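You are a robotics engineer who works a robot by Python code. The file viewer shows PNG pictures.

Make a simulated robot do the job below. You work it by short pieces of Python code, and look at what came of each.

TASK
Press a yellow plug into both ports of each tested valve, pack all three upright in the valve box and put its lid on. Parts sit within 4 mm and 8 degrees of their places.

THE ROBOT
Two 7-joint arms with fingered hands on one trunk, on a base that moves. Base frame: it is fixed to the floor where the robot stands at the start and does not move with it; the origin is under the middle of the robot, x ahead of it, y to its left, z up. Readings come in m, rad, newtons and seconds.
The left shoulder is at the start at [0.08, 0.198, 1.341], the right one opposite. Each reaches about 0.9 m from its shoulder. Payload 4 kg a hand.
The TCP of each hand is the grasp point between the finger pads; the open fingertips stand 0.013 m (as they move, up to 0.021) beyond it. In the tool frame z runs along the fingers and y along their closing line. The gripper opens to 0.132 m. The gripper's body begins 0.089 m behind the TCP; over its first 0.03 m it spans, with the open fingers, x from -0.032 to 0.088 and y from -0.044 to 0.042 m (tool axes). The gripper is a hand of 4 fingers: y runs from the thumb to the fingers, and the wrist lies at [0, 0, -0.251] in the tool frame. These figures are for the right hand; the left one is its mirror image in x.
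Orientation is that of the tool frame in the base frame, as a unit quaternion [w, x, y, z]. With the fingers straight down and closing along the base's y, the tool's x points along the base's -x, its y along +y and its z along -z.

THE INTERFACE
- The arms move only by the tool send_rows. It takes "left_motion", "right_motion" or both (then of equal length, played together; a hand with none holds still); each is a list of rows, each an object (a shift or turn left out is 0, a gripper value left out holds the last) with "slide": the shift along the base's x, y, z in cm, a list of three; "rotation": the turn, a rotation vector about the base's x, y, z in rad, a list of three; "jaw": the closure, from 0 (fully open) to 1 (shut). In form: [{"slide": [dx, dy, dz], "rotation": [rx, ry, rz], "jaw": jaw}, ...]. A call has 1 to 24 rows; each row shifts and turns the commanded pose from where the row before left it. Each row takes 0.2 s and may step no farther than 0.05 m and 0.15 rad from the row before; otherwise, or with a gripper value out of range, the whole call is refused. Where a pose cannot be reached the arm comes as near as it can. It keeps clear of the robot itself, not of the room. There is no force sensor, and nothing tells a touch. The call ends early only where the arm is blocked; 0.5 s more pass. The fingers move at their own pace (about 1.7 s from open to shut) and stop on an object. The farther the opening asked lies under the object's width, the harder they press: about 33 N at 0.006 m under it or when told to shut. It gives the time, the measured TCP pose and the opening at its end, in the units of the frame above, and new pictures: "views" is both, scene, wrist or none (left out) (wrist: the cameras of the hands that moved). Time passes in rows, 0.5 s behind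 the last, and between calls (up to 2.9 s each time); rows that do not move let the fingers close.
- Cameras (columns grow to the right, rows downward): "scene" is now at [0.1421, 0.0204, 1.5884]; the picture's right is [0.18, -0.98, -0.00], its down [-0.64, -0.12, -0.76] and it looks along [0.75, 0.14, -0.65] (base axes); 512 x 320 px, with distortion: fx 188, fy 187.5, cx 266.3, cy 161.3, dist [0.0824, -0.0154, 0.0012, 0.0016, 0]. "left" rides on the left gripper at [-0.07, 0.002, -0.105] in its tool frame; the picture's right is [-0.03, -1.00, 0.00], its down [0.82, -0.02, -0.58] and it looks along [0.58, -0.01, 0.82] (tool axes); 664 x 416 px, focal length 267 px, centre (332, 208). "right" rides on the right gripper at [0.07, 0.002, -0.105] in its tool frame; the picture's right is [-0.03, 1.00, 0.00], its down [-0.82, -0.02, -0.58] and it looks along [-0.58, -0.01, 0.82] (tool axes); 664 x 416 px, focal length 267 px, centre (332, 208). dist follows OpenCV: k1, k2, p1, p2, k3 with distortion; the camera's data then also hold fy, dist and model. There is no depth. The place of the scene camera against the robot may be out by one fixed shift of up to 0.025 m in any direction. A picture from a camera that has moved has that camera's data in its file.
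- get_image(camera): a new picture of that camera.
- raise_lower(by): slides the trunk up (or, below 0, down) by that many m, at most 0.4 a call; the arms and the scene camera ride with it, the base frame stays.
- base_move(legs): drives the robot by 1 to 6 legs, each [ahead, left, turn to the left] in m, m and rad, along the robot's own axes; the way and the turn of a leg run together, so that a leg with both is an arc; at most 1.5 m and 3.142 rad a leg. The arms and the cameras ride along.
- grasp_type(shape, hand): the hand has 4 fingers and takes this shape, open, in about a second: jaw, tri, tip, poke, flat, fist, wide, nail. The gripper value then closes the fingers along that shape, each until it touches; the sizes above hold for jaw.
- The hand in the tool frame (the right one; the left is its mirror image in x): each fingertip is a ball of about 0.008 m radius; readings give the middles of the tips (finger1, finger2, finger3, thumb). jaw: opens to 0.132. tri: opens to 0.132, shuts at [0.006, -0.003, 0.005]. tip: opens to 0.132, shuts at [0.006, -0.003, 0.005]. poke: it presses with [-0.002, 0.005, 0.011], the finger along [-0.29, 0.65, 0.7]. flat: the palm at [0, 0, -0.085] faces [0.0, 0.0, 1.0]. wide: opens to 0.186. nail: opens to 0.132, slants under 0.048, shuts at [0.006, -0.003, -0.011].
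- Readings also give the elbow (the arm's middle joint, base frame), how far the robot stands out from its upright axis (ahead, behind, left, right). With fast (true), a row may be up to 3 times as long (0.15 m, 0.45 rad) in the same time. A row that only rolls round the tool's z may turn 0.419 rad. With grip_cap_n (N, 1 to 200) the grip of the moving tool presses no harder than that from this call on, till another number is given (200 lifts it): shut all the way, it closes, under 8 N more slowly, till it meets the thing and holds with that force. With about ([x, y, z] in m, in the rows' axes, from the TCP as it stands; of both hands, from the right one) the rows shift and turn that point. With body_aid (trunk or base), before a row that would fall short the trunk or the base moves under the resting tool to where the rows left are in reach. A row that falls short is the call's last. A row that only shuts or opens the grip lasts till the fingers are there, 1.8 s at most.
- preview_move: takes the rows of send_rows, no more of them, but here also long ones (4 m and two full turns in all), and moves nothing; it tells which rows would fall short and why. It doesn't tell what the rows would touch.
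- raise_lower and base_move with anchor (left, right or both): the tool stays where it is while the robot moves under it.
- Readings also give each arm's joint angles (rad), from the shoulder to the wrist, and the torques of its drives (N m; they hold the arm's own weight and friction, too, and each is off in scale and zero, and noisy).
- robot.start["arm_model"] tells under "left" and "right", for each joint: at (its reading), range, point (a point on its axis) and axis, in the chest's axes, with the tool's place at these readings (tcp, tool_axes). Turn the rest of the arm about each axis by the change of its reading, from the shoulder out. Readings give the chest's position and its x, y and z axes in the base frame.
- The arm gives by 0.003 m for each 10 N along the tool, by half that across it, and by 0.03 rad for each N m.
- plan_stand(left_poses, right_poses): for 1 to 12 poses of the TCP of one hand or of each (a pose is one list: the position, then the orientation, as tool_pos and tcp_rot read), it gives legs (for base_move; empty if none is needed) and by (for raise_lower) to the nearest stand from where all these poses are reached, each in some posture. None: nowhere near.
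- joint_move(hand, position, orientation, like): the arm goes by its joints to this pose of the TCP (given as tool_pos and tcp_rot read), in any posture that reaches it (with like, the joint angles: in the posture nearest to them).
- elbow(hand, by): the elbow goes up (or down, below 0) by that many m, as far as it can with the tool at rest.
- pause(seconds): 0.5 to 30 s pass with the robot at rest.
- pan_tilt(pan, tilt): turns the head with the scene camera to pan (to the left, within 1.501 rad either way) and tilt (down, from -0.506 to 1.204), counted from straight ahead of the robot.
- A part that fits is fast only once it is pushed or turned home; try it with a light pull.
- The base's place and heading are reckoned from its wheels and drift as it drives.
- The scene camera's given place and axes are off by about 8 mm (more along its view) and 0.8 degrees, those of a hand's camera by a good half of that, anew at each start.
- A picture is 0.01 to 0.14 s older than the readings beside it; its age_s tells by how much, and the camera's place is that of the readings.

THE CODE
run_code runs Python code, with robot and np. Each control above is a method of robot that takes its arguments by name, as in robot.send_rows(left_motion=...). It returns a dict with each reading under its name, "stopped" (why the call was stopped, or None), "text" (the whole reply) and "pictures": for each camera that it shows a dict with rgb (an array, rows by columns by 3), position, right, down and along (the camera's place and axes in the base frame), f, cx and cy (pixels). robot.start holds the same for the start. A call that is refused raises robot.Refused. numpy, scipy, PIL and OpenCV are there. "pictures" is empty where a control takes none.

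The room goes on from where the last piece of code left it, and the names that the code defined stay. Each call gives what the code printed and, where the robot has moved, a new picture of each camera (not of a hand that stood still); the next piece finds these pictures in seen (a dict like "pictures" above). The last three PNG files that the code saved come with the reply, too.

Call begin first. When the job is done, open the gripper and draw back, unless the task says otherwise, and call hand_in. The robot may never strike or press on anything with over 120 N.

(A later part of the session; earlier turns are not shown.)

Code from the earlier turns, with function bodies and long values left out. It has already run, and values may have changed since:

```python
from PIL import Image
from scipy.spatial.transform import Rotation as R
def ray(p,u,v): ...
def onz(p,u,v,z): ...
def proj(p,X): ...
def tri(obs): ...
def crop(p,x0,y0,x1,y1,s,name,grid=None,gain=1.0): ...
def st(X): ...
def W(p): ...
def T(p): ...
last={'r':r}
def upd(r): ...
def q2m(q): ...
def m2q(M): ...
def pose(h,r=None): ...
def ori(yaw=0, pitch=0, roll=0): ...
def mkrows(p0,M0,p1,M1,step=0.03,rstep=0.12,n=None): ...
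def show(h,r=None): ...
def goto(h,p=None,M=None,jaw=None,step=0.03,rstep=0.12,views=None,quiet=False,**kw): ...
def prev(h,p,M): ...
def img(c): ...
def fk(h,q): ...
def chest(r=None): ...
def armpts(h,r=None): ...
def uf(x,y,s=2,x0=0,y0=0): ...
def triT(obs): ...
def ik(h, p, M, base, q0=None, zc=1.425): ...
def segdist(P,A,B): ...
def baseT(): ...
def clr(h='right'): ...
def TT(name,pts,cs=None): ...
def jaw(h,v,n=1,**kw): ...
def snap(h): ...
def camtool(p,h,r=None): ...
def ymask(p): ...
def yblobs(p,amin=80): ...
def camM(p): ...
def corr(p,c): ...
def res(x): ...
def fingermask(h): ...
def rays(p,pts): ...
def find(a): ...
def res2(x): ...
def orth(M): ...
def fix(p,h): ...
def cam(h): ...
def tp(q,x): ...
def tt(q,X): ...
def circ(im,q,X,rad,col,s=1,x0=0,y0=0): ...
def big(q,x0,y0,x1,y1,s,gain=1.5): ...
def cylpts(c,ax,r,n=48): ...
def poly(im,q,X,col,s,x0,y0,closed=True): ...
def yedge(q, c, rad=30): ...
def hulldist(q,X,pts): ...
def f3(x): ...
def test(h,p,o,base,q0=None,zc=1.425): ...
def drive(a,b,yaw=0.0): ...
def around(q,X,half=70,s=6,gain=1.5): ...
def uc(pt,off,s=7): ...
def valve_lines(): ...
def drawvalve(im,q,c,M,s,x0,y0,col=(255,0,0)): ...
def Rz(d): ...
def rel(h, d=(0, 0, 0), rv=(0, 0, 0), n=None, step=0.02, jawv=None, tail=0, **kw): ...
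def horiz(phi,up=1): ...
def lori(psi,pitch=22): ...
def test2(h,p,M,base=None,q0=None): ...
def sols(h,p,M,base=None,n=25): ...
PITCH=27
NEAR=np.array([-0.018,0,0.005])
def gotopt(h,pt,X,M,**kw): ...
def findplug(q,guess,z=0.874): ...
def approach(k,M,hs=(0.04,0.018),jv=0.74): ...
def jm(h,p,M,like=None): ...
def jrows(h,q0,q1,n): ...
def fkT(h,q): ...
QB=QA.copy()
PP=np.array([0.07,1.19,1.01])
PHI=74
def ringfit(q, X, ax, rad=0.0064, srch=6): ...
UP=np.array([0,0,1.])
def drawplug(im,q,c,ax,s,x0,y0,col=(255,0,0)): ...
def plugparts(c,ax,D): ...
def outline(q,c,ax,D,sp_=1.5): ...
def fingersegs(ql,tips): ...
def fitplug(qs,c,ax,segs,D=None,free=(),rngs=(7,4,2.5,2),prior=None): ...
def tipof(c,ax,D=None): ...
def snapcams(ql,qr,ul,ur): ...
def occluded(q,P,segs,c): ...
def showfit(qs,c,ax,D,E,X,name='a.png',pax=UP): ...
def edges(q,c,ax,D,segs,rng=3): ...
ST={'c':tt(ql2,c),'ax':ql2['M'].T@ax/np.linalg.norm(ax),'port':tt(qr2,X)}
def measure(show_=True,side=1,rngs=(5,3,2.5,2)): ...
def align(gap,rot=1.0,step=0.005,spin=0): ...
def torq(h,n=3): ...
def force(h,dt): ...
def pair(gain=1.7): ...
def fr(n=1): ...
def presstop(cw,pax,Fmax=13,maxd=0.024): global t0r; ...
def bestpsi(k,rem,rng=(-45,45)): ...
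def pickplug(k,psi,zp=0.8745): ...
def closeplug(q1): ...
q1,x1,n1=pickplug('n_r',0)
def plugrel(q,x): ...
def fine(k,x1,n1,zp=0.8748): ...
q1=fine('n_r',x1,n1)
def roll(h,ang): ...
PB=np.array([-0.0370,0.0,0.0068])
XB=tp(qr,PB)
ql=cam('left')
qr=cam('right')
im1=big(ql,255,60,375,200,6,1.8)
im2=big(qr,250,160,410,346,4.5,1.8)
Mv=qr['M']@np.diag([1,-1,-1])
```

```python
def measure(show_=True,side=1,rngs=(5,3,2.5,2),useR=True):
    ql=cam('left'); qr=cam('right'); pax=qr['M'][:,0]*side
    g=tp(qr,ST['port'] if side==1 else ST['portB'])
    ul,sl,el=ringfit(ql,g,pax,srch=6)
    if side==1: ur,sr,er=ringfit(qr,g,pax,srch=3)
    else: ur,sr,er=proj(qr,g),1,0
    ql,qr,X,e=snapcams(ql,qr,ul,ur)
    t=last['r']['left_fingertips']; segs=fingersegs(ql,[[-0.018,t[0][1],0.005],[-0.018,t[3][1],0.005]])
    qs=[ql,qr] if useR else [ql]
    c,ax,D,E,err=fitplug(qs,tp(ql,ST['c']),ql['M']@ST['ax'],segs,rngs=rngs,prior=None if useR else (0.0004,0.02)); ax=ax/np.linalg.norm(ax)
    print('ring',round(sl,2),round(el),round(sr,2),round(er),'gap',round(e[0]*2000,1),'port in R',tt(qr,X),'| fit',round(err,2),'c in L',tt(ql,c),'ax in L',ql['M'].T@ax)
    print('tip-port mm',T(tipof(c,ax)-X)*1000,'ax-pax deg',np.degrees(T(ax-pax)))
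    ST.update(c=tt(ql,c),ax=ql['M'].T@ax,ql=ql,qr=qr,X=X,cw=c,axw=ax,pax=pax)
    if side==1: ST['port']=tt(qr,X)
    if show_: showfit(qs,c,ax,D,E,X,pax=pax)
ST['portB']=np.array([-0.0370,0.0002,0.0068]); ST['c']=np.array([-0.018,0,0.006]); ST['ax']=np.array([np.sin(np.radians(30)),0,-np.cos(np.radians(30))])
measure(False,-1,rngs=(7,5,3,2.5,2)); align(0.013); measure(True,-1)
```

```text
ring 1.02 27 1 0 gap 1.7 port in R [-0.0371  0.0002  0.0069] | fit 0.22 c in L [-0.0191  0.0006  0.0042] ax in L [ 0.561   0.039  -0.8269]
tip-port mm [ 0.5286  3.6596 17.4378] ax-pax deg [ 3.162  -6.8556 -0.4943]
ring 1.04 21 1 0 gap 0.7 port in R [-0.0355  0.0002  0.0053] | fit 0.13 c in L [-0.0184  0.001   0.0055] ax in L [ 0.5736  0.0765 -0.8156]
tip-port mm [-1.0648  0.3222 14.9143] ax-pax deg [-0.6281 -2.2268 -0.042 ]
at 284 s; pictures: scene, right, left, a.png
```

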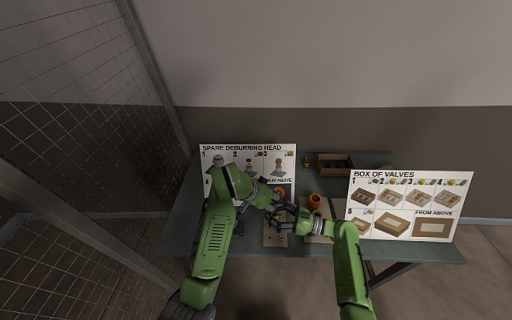

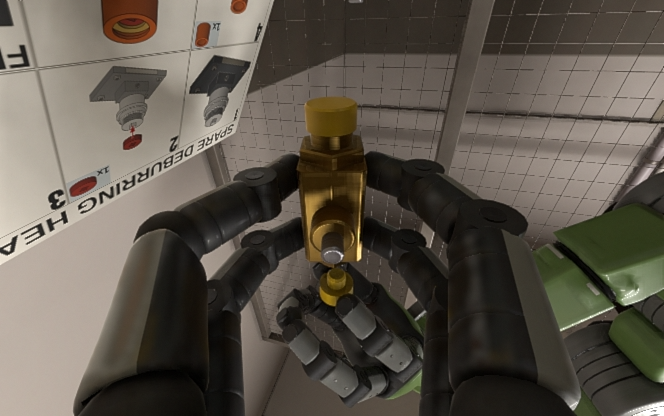

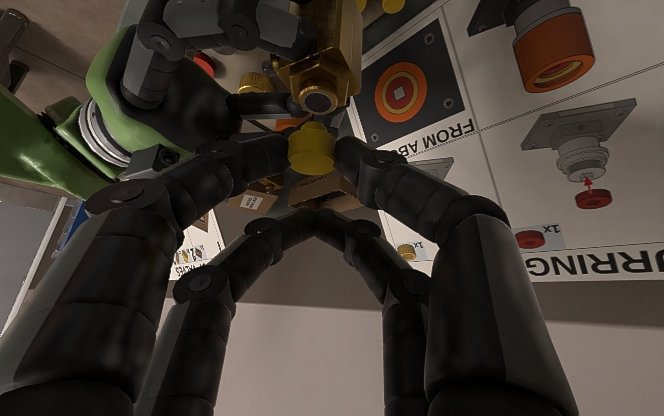

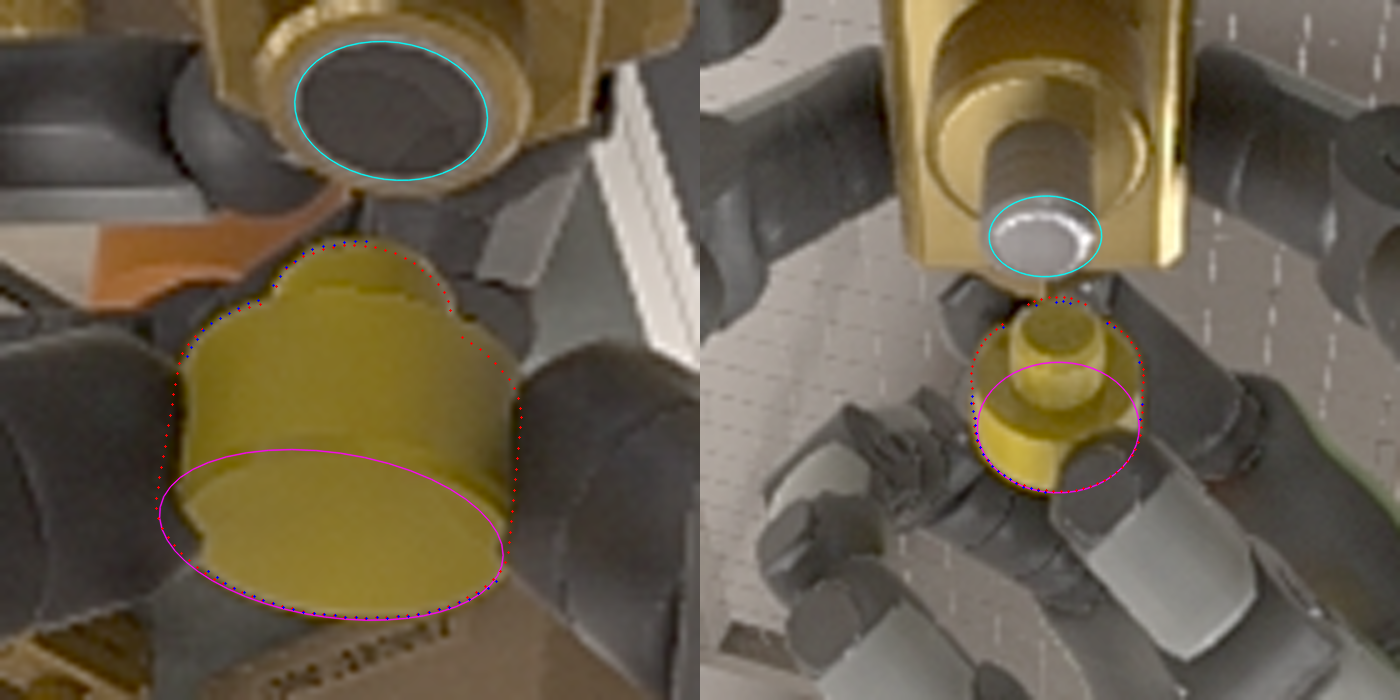

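```python
align(0.011,rot=0.7); measure(False,-1)
align(0.009,rot=0); measure(False,-1)
align(0.004,rot=0); measure(True,-1,useR=False)
Image.fromarray(big(ST['qr'],290,85,375,175,6,1.8)).save('b.png')
```

```text
ring 1.03 21 1 0 gap 0.8 port in R [-0.0364  0.0002  0.0062] | fit 0.16 c in L [-0.0191  0.0009  0.0041] ax in L [ 0.5726  0.0947 -0.8143]
tip-port mm [ 0.3694  0.1822 10.0977] ax-pax deg [-0.8885 -1.1787 -0.0151]
ring 1.02 23 1 0 gap 0.0 port in R [-0.0376  0.0002  0.0075] | fit 0.13 c in L [-0.0188  0.001   0.0046] ax in L [ 0.5746  0.0835 -0.8142]
tip-port mm [ 0.2692 -0.8106  8.152 ] ax-pax deg [-0.351  -0.8269 -0.0049]
ring 1.02 18 1 0 gap 0.7 port in R [-0.0365  0.0002  0.0063] | fit 0.07 c in L [-0.0189  0.0006  0.0045] ax in L [ 0.5675  0.0606 -0.8211]
tip-port mm [-0.7605  0.1162  4.7907] ax-pax deg [ 0.1654  0.373  -0.0024]
at 286 s; pictures: scene, right, left, a.png, b.png
```

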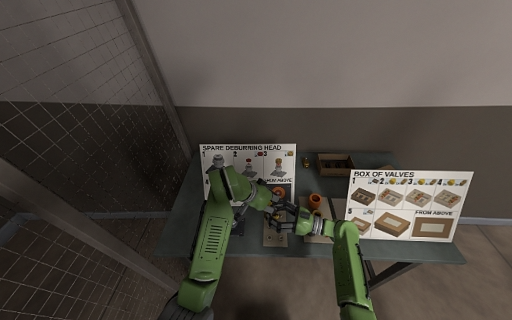

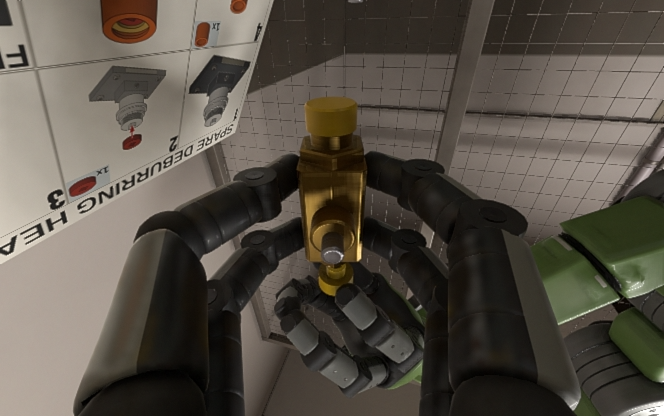

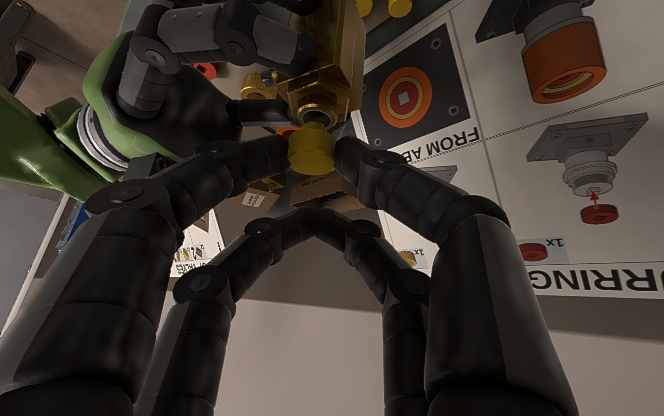

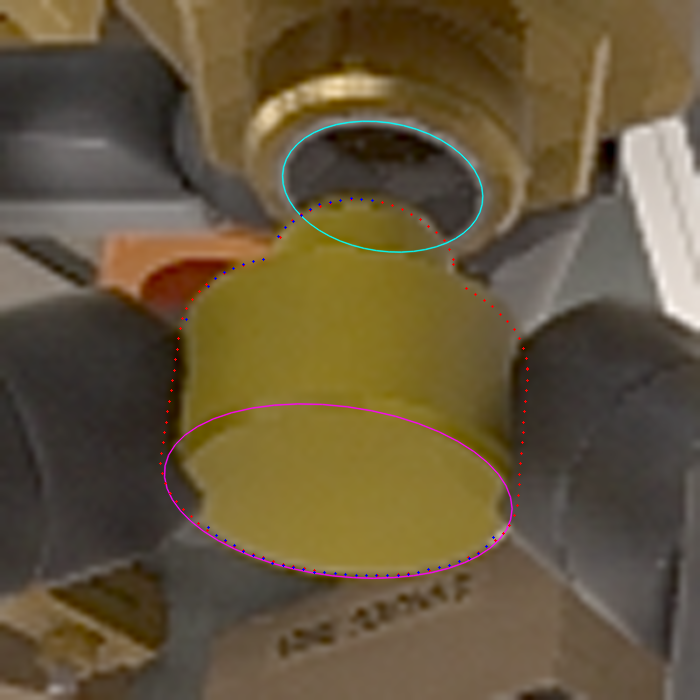

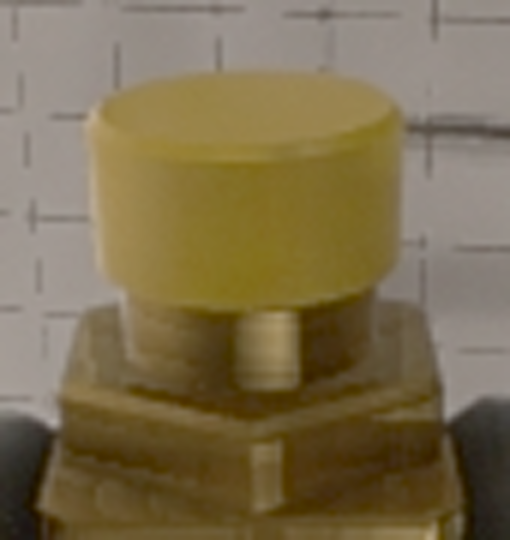

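```python
def pairB(side,gain=1.7):
    ql=cam('left'); qr=cam('right')
    return np.vstack([big(ql,262,85,362,185,3,gain),big(qr,280,55,380,155,3,gain) if side==1 else big(qr,285,225,385,325,3,gain)]),ql,qr
def press(side,steps,first=(0,0),Fmax=12.0):
    global tot
    ims=[]
    for i,d in enumerate(steps):
        rel('left',T(-ST['pax']*d)+(np.r_[first,0] if i==0 else 0),step=0.0015,tail=1); tot+=d
        im,ql,qr=pairB(side); ims.append(im); F=fr(2)
        print(round(tot,4),'F',F.round(1),'plug centre over port mm',((tp(ql,ST['c'])-tp(qr,ST['port'] if side==1 else ST['portB']))@ST['pax']*1000).round(1))
        if -F[2]>Fmax or np.linalg.norm(F[:2])>4.5: break
    Image.fromarray(np.hstack(ims)).save('a.png')
t0r=torq('right'); tot=0
press(-1,[0.003,0.003,0.003,0.003],first=(0.0004,0))
```

```text
0.003 F [-0.4 -0.2  0.1] plug centre over port mm 12.6
0.006 F [-1.5  0.2 -1.4] plug centre over port mm 11.9
0.009 F [-0.8  0.5 -3.7] plug centre over port mm 8.7
0.012 F [-1.3 -0.6 -5.2] plug centre over port mm 8.0
at 296 s; pictures: scene, right, left, a.png
```

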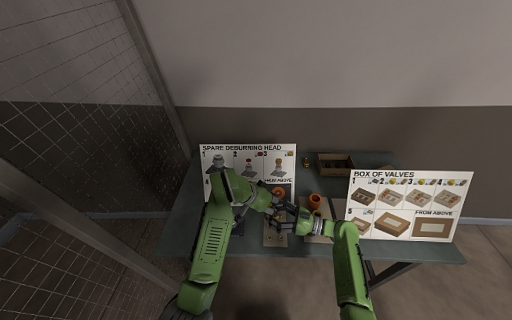

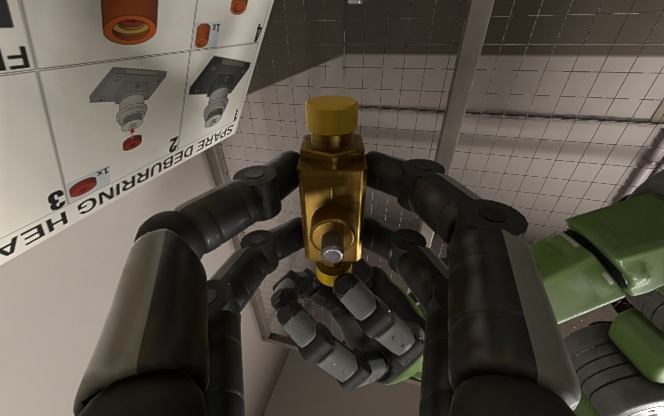

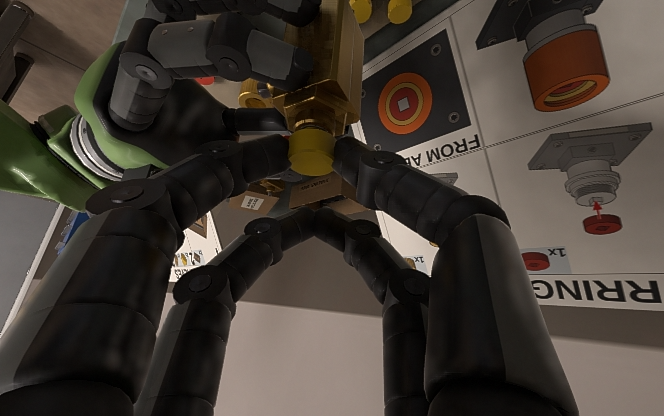

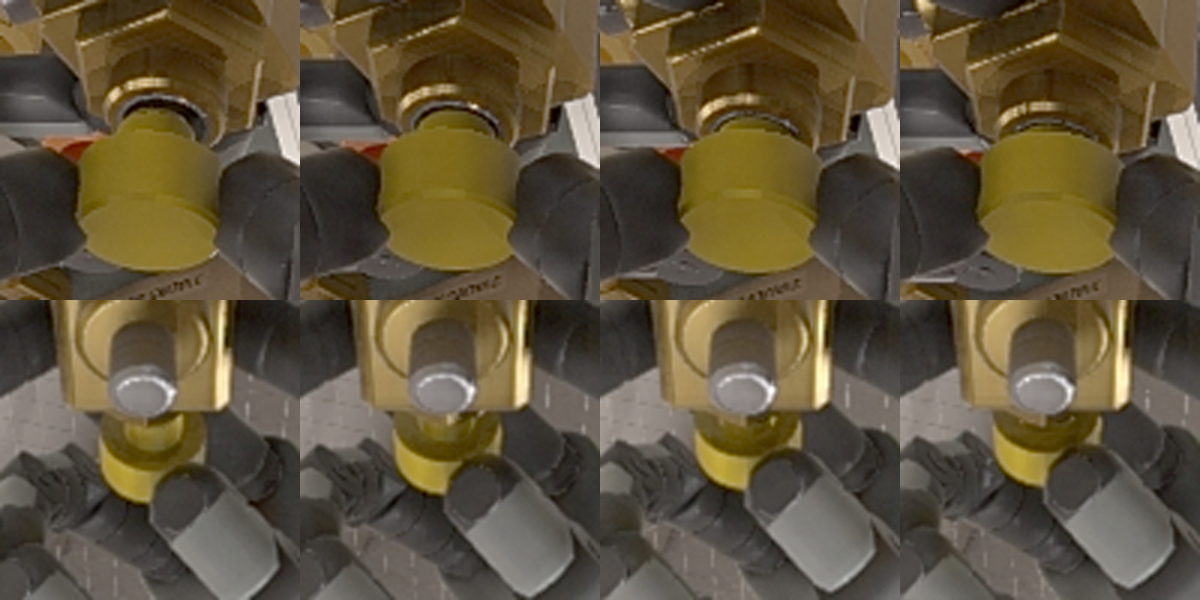

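```python
press(-1,[0.003,0.003,0.003,0.002,0.002])
```

```text
0.015 F [-0.2  0.  -7.7] plug centre over port mm 7.1
0.018 F [ 0.9  0.9 -6.4] plug centre over port mm 3.6
0.021 F [  0.8   0.5 -11.3] plug centre over port mm 4.2
0.023 F [  0.4  -0.  -13.6] plug centre over port mm 2.4
at 304 s; pictures: scene, right, left, a.png
```

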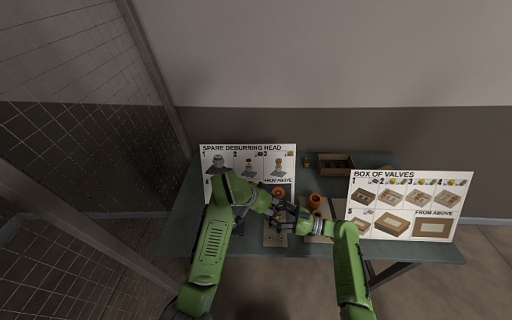

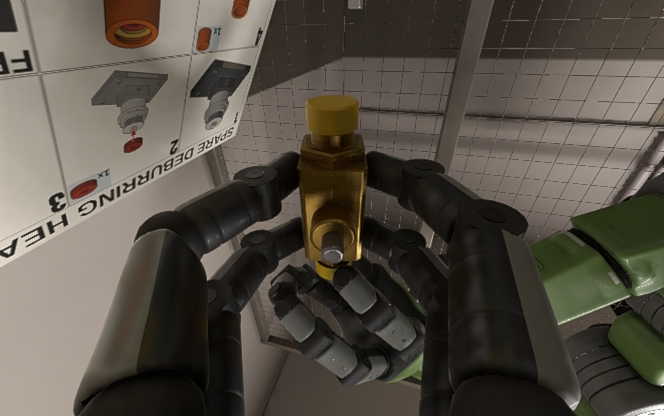

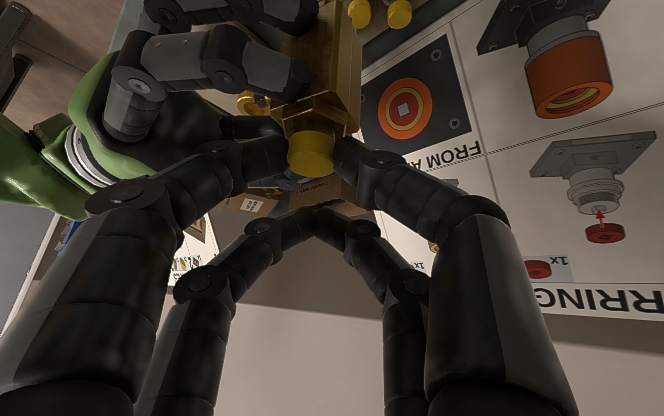

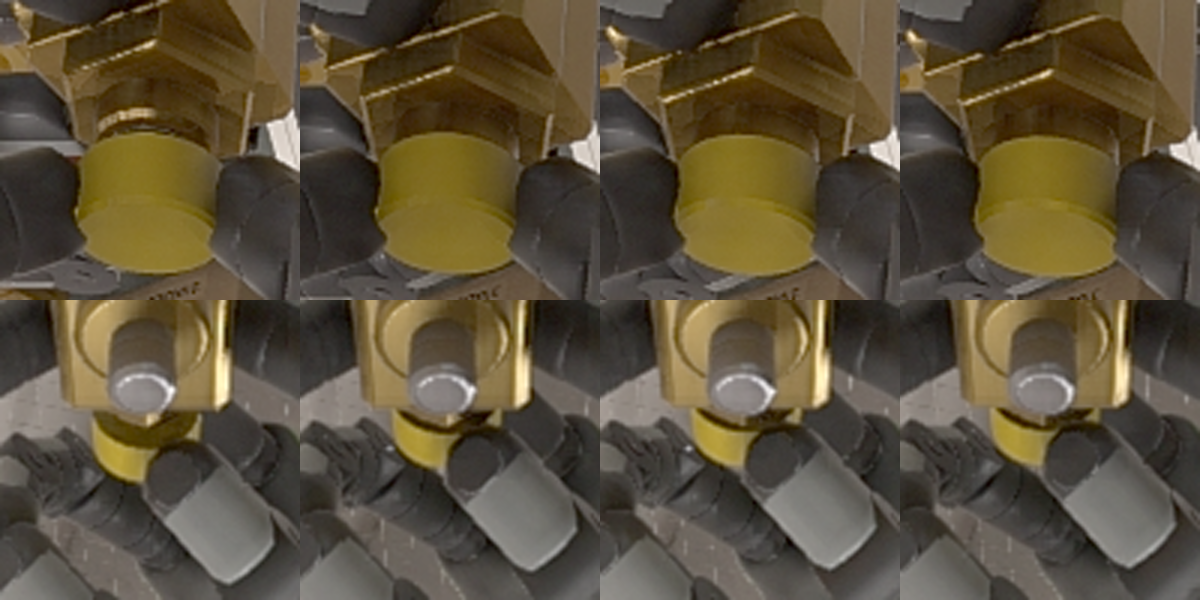

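```python
def release():
    F=fr(1); d=float(np.clip((-F[2]-1.5)*0.00075,0,0.011))
    rel('left',T(ST['pax']*d),step=0.003,tail=1); print('eased',d,fr(1).round(1))
    jaw('left',0.66,3); rel('left',T(ST['pax']*0.03),step=0.008,tail=1)
release()
qr=cam('right'); Vc=T(tp(qr,[0,0,0.007]))
Ms=lori(-45,60)
print(prev('left',Vc+[-0.035,0.05,0.075],Ms)[:100])
rel('left',[-0.02,0.03,0.01]); 
goto('left',Vc+[-0.02,0.065,0.075],lori(-35,40),jaw=0.2)
ql=cam('left'); im,x0,y0=around(ql,W(Vc),90,5,1.8); Image.fromarray(im).save('a.png')
```

```text
eased 0.008966598277462665 [-0.1  2.1 -0.3]
left hand would fall short: row 1, 2 (row 1: joint 5 at its end (1 is at the shoulder); short by 0.0
left T [0.0505 1.261  1.1036] z-axis [ 0.5245 -0.3642 -0.7696] y-axis [-0.5727 -0.8197 -0.0025] open 0.1046 q [-0.218, -0.281, 0.469, 2.197, 2.649, 2.138, 0.564] stopped None
at 312 s; pictures: scene, right, left, a.png
```

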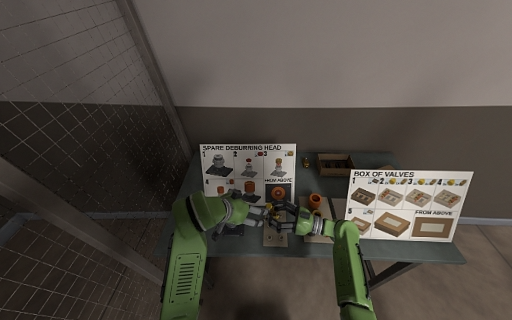

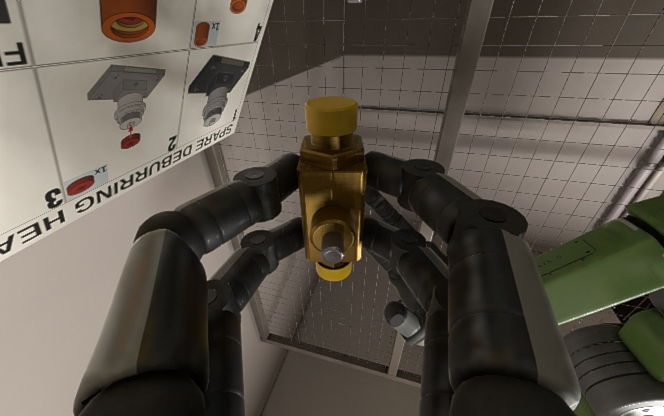

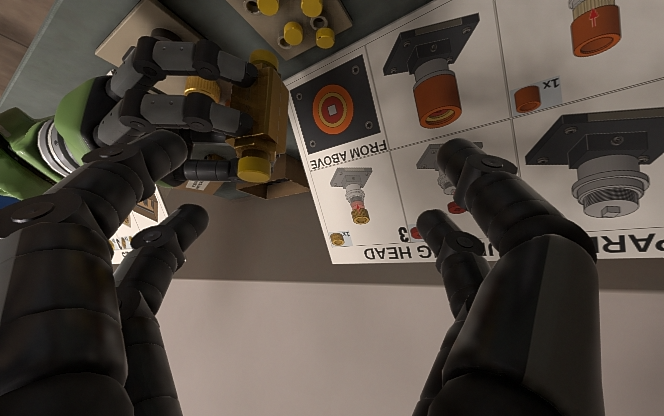

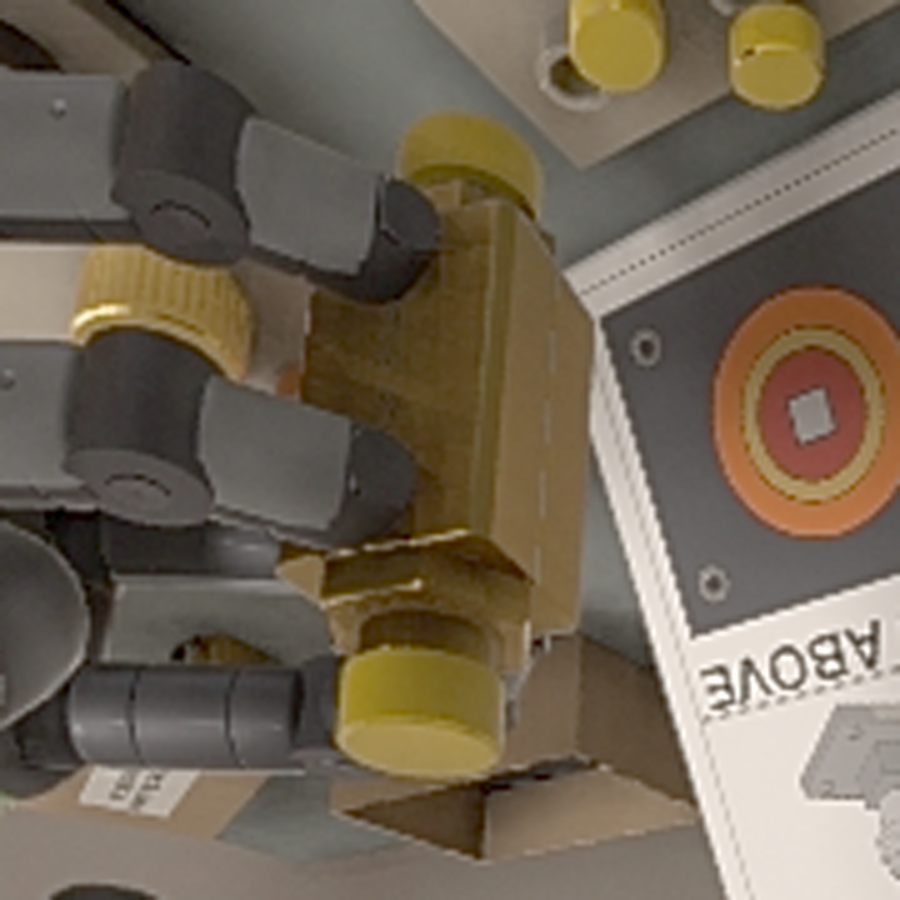

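```python
def leftpark():
    goto('left',[0.03,1.36,1.12],lori(-20,30),quiet=True)
    b=baseT(); goto('left',[b[0]+0.40,b[1]+0.22,1.10],ori(180,30),jaw=0.6)
def swing_back():
    upd(robot.send_rows(right_motion=roll('right',np.pi))); 
    b=baseT(); o=np.array([b[0]+0.4156,b[1]-1.2134,0])
    goto('right',o+[0.07,1.15,1.25],horiz(PHI,1),quiet=True)
    p,M,_=fkT('right',QB); goto('right',p,M)
    q=np.array(last['r']['right_joint angles']); qa=q.copy(); qa[5]=0.9
    rows=jrows('right',q,qa,14); t=robot.preview_move(right_motion=rows)['text']
    assert t.startswith('every'),t
    upd(robot.send_rows(right_motion=rows)); show('right')
    q=np.array(last['r']['right_joint angles']); assert q[5]>0.3
    qe=np.array([0.08,-0.75,1.15,1.75,2.35,2.2,0.5])
    print([fkT('right',q*(1-t)+qe*t)[0] for t in (0.25,0.5,0.75,1)])
    upd(robot.send_rows(right_motion=jrows('right',q,qe,14))); show('right')
    goto('right',o+[0.0,0.985,1.08],ori(0,20))
leftpark(); swing_back()
```

```text
left T [-0.0184  1.4348  1.0997] z-axis [ 0.497  -0.0019 -0.8677] y-axis [-0.0003 -1.      0.002 ] open 0.0594 q [0.138, -0.531, 0.606, 2.356, 2.257, 2.463, 0.524] stopped None
right T [0.1411 1.1762 1.4614] z-axis [0.4556 0.6393 0.6194] y-axis [ 0.8629 -0.4881 -0.131 ] open 0.0239 q [-0.003, -0.41, 1.203, 1.316, 2.25, -0.918, 0.541] stopped None
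right T [0.2471 0.9076 1.2799] z-axis [ 0.8986 -0.4243 -0.1114] y-axis [-0.0025  0.2491 -0.9685] open 0.0239 q [-0.005, -0.424, 1.201, 1.342, 2.253, 0.911, 0.531] stopped None
[array([0.2008, 0.8942, 1.2099]), array([0.1454, 0.9035, 1.1461]), array([0.0833, 0.9338, 1.0972]), array([0.0188, 0.9807, 1.0688])]
right T [0.0219 0.9822 1.0678] z-axis [ 0.3746 -0.0471 -0.926 ] y-axis [-0.17    0.9783 -0.1185] open 0.0239 q [0.073, -0.902, 1.361, 1.604, 2.429, 2.063, 0.595] stopped None
right T [0.0016 0.9839 1.0781] z-axis [ 0.3401  0.0039 -0.9404] y-axis [-0.009   1.      0.0009] open 0.0239 q [0.119, -0.838, 1.278, 1.745, 2.33, 2.325, 0.599] stopped None
at 333 s; pictures: scene, right, left
```

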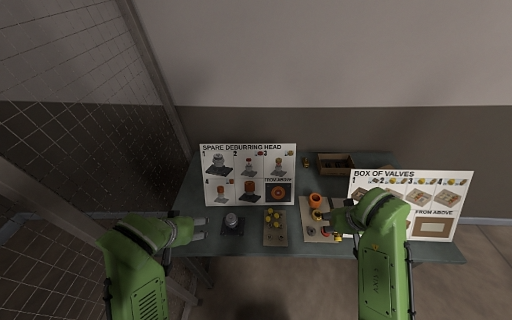

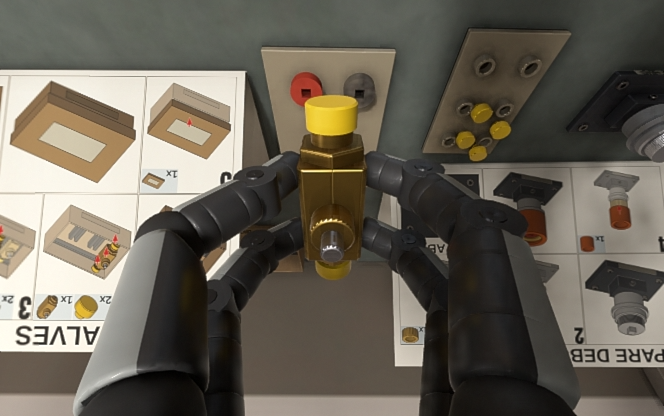

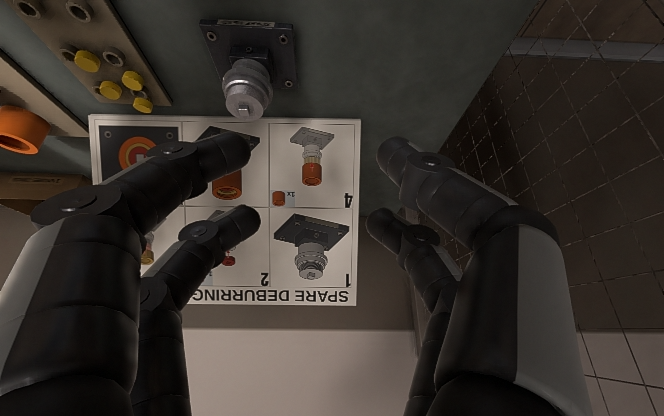

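```python
RN=np.array([0.018,0,0.005])   # right hand's camera-side pinch point
def tcp_for(X,M,pt=RN): return np.array(X)-T(M@pt)
for base in [(-0.17,1.21,0),(-0.17,1.26,0),(-0.14,1.26,0)]:
    test('right',(0.32,0.935,0.874),(0,0,0),base)
    for X in [(0.32,0.935,0.894),(0.445,0.885,0.897),(0.445,0.885,0.97),(0.445,0.829,0.897)]:
        test('right',tcp_for(X,ori(-90,0,-12)).round(3),(-90,0,-12),base)
```

```text
right (-0.17, 1.21, 0) (0.32, 0.935, 0.874) (0, 0, 0) [ 0.19 -0.09  0.72  1.    2.48  2.    0.72] 0.0 0.0 c1 0.065 c2 0.144
right (-0.17, 1.21, 0) [0.32  0.918 0.903] (-90, 0, -12) [ 0.1  -0.08  0.65  1.17  2.21  2.11  2.28] 0.0 0.0 c1 0.092 c2 0.114
right (-0.17, 1.21, 0) [0.445 0.868 0.906] (-90, 0, -12) [0.17 0.58 0.27 0.69 2.37 1.81 2.42] 0.0 0.0 c1 0.083 c2 0.142
right (-0.17, 1.21, 0) [0.445 0.868 0.979] (-90, 0, -12) [0.17 0.5  0.43 0.81 2.21 2.11 2.22] 0.0 0.0 c1 0.100 c2 0.162
right (-0.17, 1.21, 0) [0.445 0.812 0.906] (-90, 0, -12) [0.27 0.67 0.2  0.62 2.41 1.73 2.36] 0.0 0.0 c1 0.067 c2 0.185
right (-0.17, 1.26, 0) (0.32, 0.935, 0.874) (0, 0, 0) [ 0.3  -0.04  0.7   0.96  2.49  1.98  0.62] 0.0 0.0 c1 0.076 c2 0.144
right (-0.17, 1.26, 0) [0.32  0.918 0.903] (-90, 0, -12) [ 0.22 -0.05  0.64  1.13  2.24  2.06  2.2 ] 0.0 0.0 c1 0.104 c2 0.114
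right (-0.17, 1.26, 0) [0.445 0.868 0.906] (-90, 0, -12) [0.26 0.66 0.21 0.63 2.4  1.74 2.37] 0.0 0.0 c1 0.102 c2 0.134
right (-0.17, 1.26, 0) [0.445 0.868 0.979] (-90, 0, -12) [0.26 0.57 0.39 0.76 2.25 2.04 2.17] 0.0 0.0 c1 0.117 c2 0.154
right (-0.17, 1.26, 0) [0.445 0.812 0.906] (-90, 0, -12) [0.35 0.81 0.08 0.52 2.46 1.61 2.34] 0.0 0.0 c1 0.089 c2 0.176
right (-0.14, 1.26, 0) (0.32, 0.935, 0.874) (0, 0, 0) [ 0.32 -0.17  0.77  1.04  2.48  2.01  0.58] 0.0 0.0 c1 0.078 c2 0.144
right (-0.14, 1.26, 0) [0.32  0.918 0.903] (-90, 0, -12) [ 0.24 -0.17  0.69  1.22  2.23  2.09  2.16] 0.0 0.0 c1 0.105 c2 0.114
right (-0.14, 1.26, 0) [0.445 0.868 0.906] (-90, 0, -12) [0.27 0.46 0.35 0.77 2.36 1.84 2.29] 0.0 0.0 c1 0.098 c2 0.129
right (-0.14, 1.26, 0) [0.445 0.868 0.979] (-90, 0, -12) [0.27 0.4  0.5  0.88 2.2  2.14 2.09] 0.0 0.0 c1 0.112 c2 0.147
right (-0.14, 1.26, 0) [0.445 0.812 0.906] (-90, 0, -12) [0.37 0.57 0.27 0.69 2.4  1.75 2.24] 0.0 0.0 c1 0.076 c2 0.168
at 333 s; pictures: none, as the robot has not moved
```

```python
def forward():
    b=baseT(); goto('right',[b[0]+0.41,0.985-(1.26-b[1]),1.10],ori(0,20),quiet=True)
    drive(b[0],1.26); drive(-0.17,1.26); show('right'); print(clr())
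forward()
goto('right',[0.30,0.97,1.03],ori(0,5)); print(clr())
goto('right',[0.32,0.945,0.93],ori(0,0),step=0.02); print(clr())
q=cam('right'); print(T(q['tcp']))
```

```text
STOPPED stopped in row 1 (right hand): the arm was blocked (arm near the robot's body); the commanded pose is now the measured one
base None [-0.4114  1.2576 -0.1146]
base None [-0.1701  1.2626 -0.1146]
right T [0.2412 1.033  1.0777] z-axis [ 0.3344  0.0025 -0.9424] y-axis [-0.0088  1.     -0.0005] open 0.0239 q [0.119, -0.74, 1.161, 1.82, 2.251, 2.438, 0.522] stopped None
c1 0.144 c2 0.131
right T [0.3    0.9724 1.0292] z-axis [ 0.089   0.0079 -0.996 ] y-axis [-0.0069  0.9999  0.0073] open 0.0236 q [0.243, -0.346, 1.183, 1.194, 2.161, 2.532, 0.323] stopped None
c1 0.113 c2 0.124
right T [0.3175 0.9435 0.9325] z-axis [ 0.0045 -0.0113 -0.9999] y-axis [ 0.0014  0.9999 -0.0113] open 0.0236 q [0.274, -0.103, 0.829, 1.07, 2.332, 2.239, 0.494] stopped None
c1 0.093 c2 0.136
[0.3163 0.9438 0.9344]
at 341 s; pictures: scene, right, left
```

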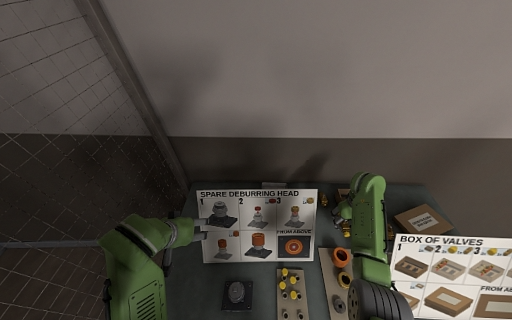

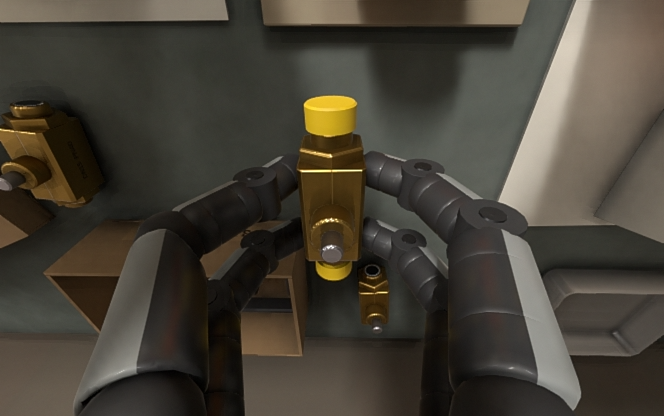

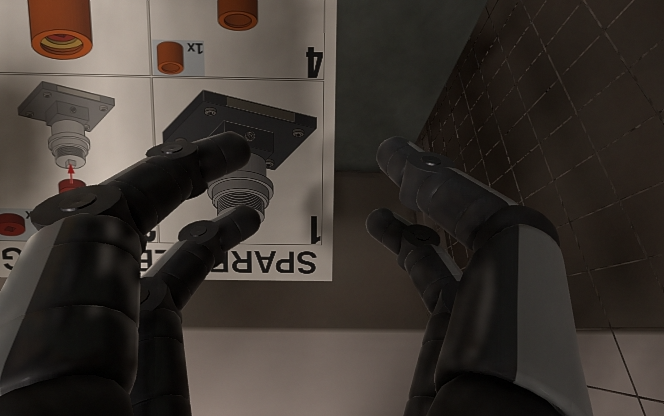

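```python
_goto=goto
def goto(h,*a,**k):
    r=_goto(h,*a,**k)
    if r['stopped']: raise RuntimeError(r['stopped'])
    return r
def level(h,Mdes):
    q=cam(h); p,M=pose(h); Mm=orth(q['M']*2+M); return T(R.from_matrix(Mdes@Mm.T).as_rotvec()),(T(q['tcp'])*2+T(p))/3
def touchdown(h,steps,Fstop=2.0):
    t0=torq(h,2); tot=0
    for d in steps:
        rel(h,[0,0,-d],step=0.002,tail=1); tot+=d
        F=force(h,np.array(last['r'][h+'_joint torques'])-t0); print(round(tot,4),F.round(1),T(cam(h)['tcp']))
        if F[2]>Fstop: return True
    return False
rv,p=level('right',ori(0,0)); rel('right',np.array([0.32,0.94,0.881])-p,rv,step=0.01,tail=1); print(clr())
touchdown('right',[0.003,0.002,0.002,0.0015,0.0015,0.0015],2.5)
```

```text
c1 0.078 c2 0.141
0.003 [ 1.6 -0.5 -2. ] [0.3209 0.9389 0.8749]
0.005 [-0.7 -0.   1.5] [0.32   0.9391 0.8733]
0.007 [-1.4  0.8  6. ] [0.3202 0.939  0.8731]
at 346 s; pictures: scene, right
```

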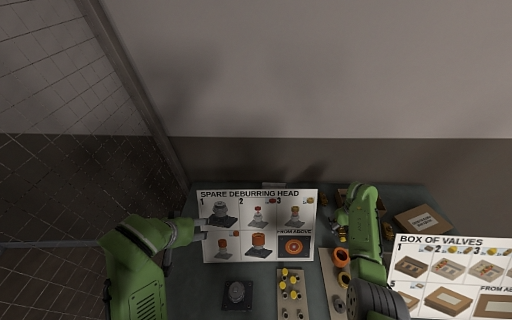

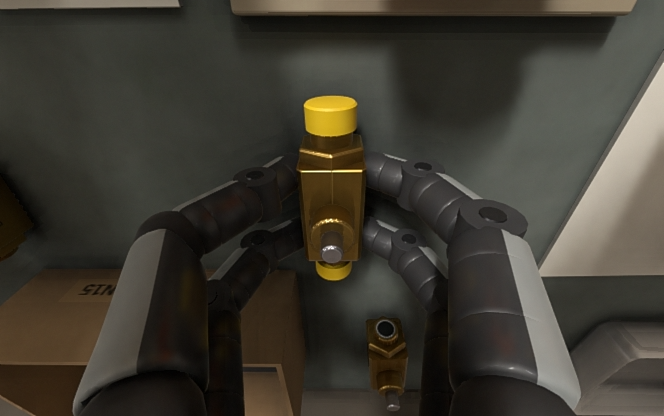

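```python
rel('right',[0,0,0.0008],tail=1)
jaw('right',0.6,3); VS=T(tp(cam('right'),[0,0,0.0068])); print(VS)
rel('right',[0,0,0.06],step=0.015)
F1=cam('right')
goto('right',[0.38,0.90,1.0],ori(0,0),jaw=0.2); print(clr())
F2=cam('right')
goto('right',[0.445,0.86,0.99],ori(-45,0,-6)); print(clr())
F3=cam('right')
goto('right',[0.445,0.83,0.975],ori(-90,0,-12)); print(clr())
F4=cam('right')
for nm,q in (('a.png',F2),('b.png',F3),('c.png',F4)):
    u=proj(q,W([0.445,0.828,0.885])); x0=int(np.clip(u[0]-150,0,364)); y0=int(np.clip(u[1]-140,0,176)); print(x0,y0)
    Image.fromarray(big(q,x0,y0,x0+300,y0+240,4,1.9)).save(nm)
```

```text
[0.3206 0.9402 0.8643]
right T [0.3809 0.8993 1.0043] z-axis [-0.0038  0.0024 -1.    ] y-axis [-0.0004  1.      0.0024] open 0.1026 q [0.326, 0.223, 0.819, 0.817, 2.253, 2.372, 0.349] stopped None
c1 0.107 c2 0.175
right T [0.4471 0.8616 0.9867] z-axis [ 0.0002 -0.1031 -0.9947] y-axis [ 0.705   0.7054 -0.073 ] open 0.1026 q [0.309, 0.627, 0.377, 0.728, 2.327, 2.094, 1.312] stopped None
c1 0.112 c2 0.178
right T [0.4439 0.8291 0.9731] z-axis [-0.0032 -0.2059 -0.9786] y-axis [ 1.     -0.0055 -0.0021] open 0.1026 q [0.323, 0.675, 0.236, 0.791, 2.283, 2.002, 2.138] stopped None
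c1 0.099 c2 0.176
111 53
164 11
187 0
at 355 s; pictures: scene, right, a.png, b.png, c.png
```

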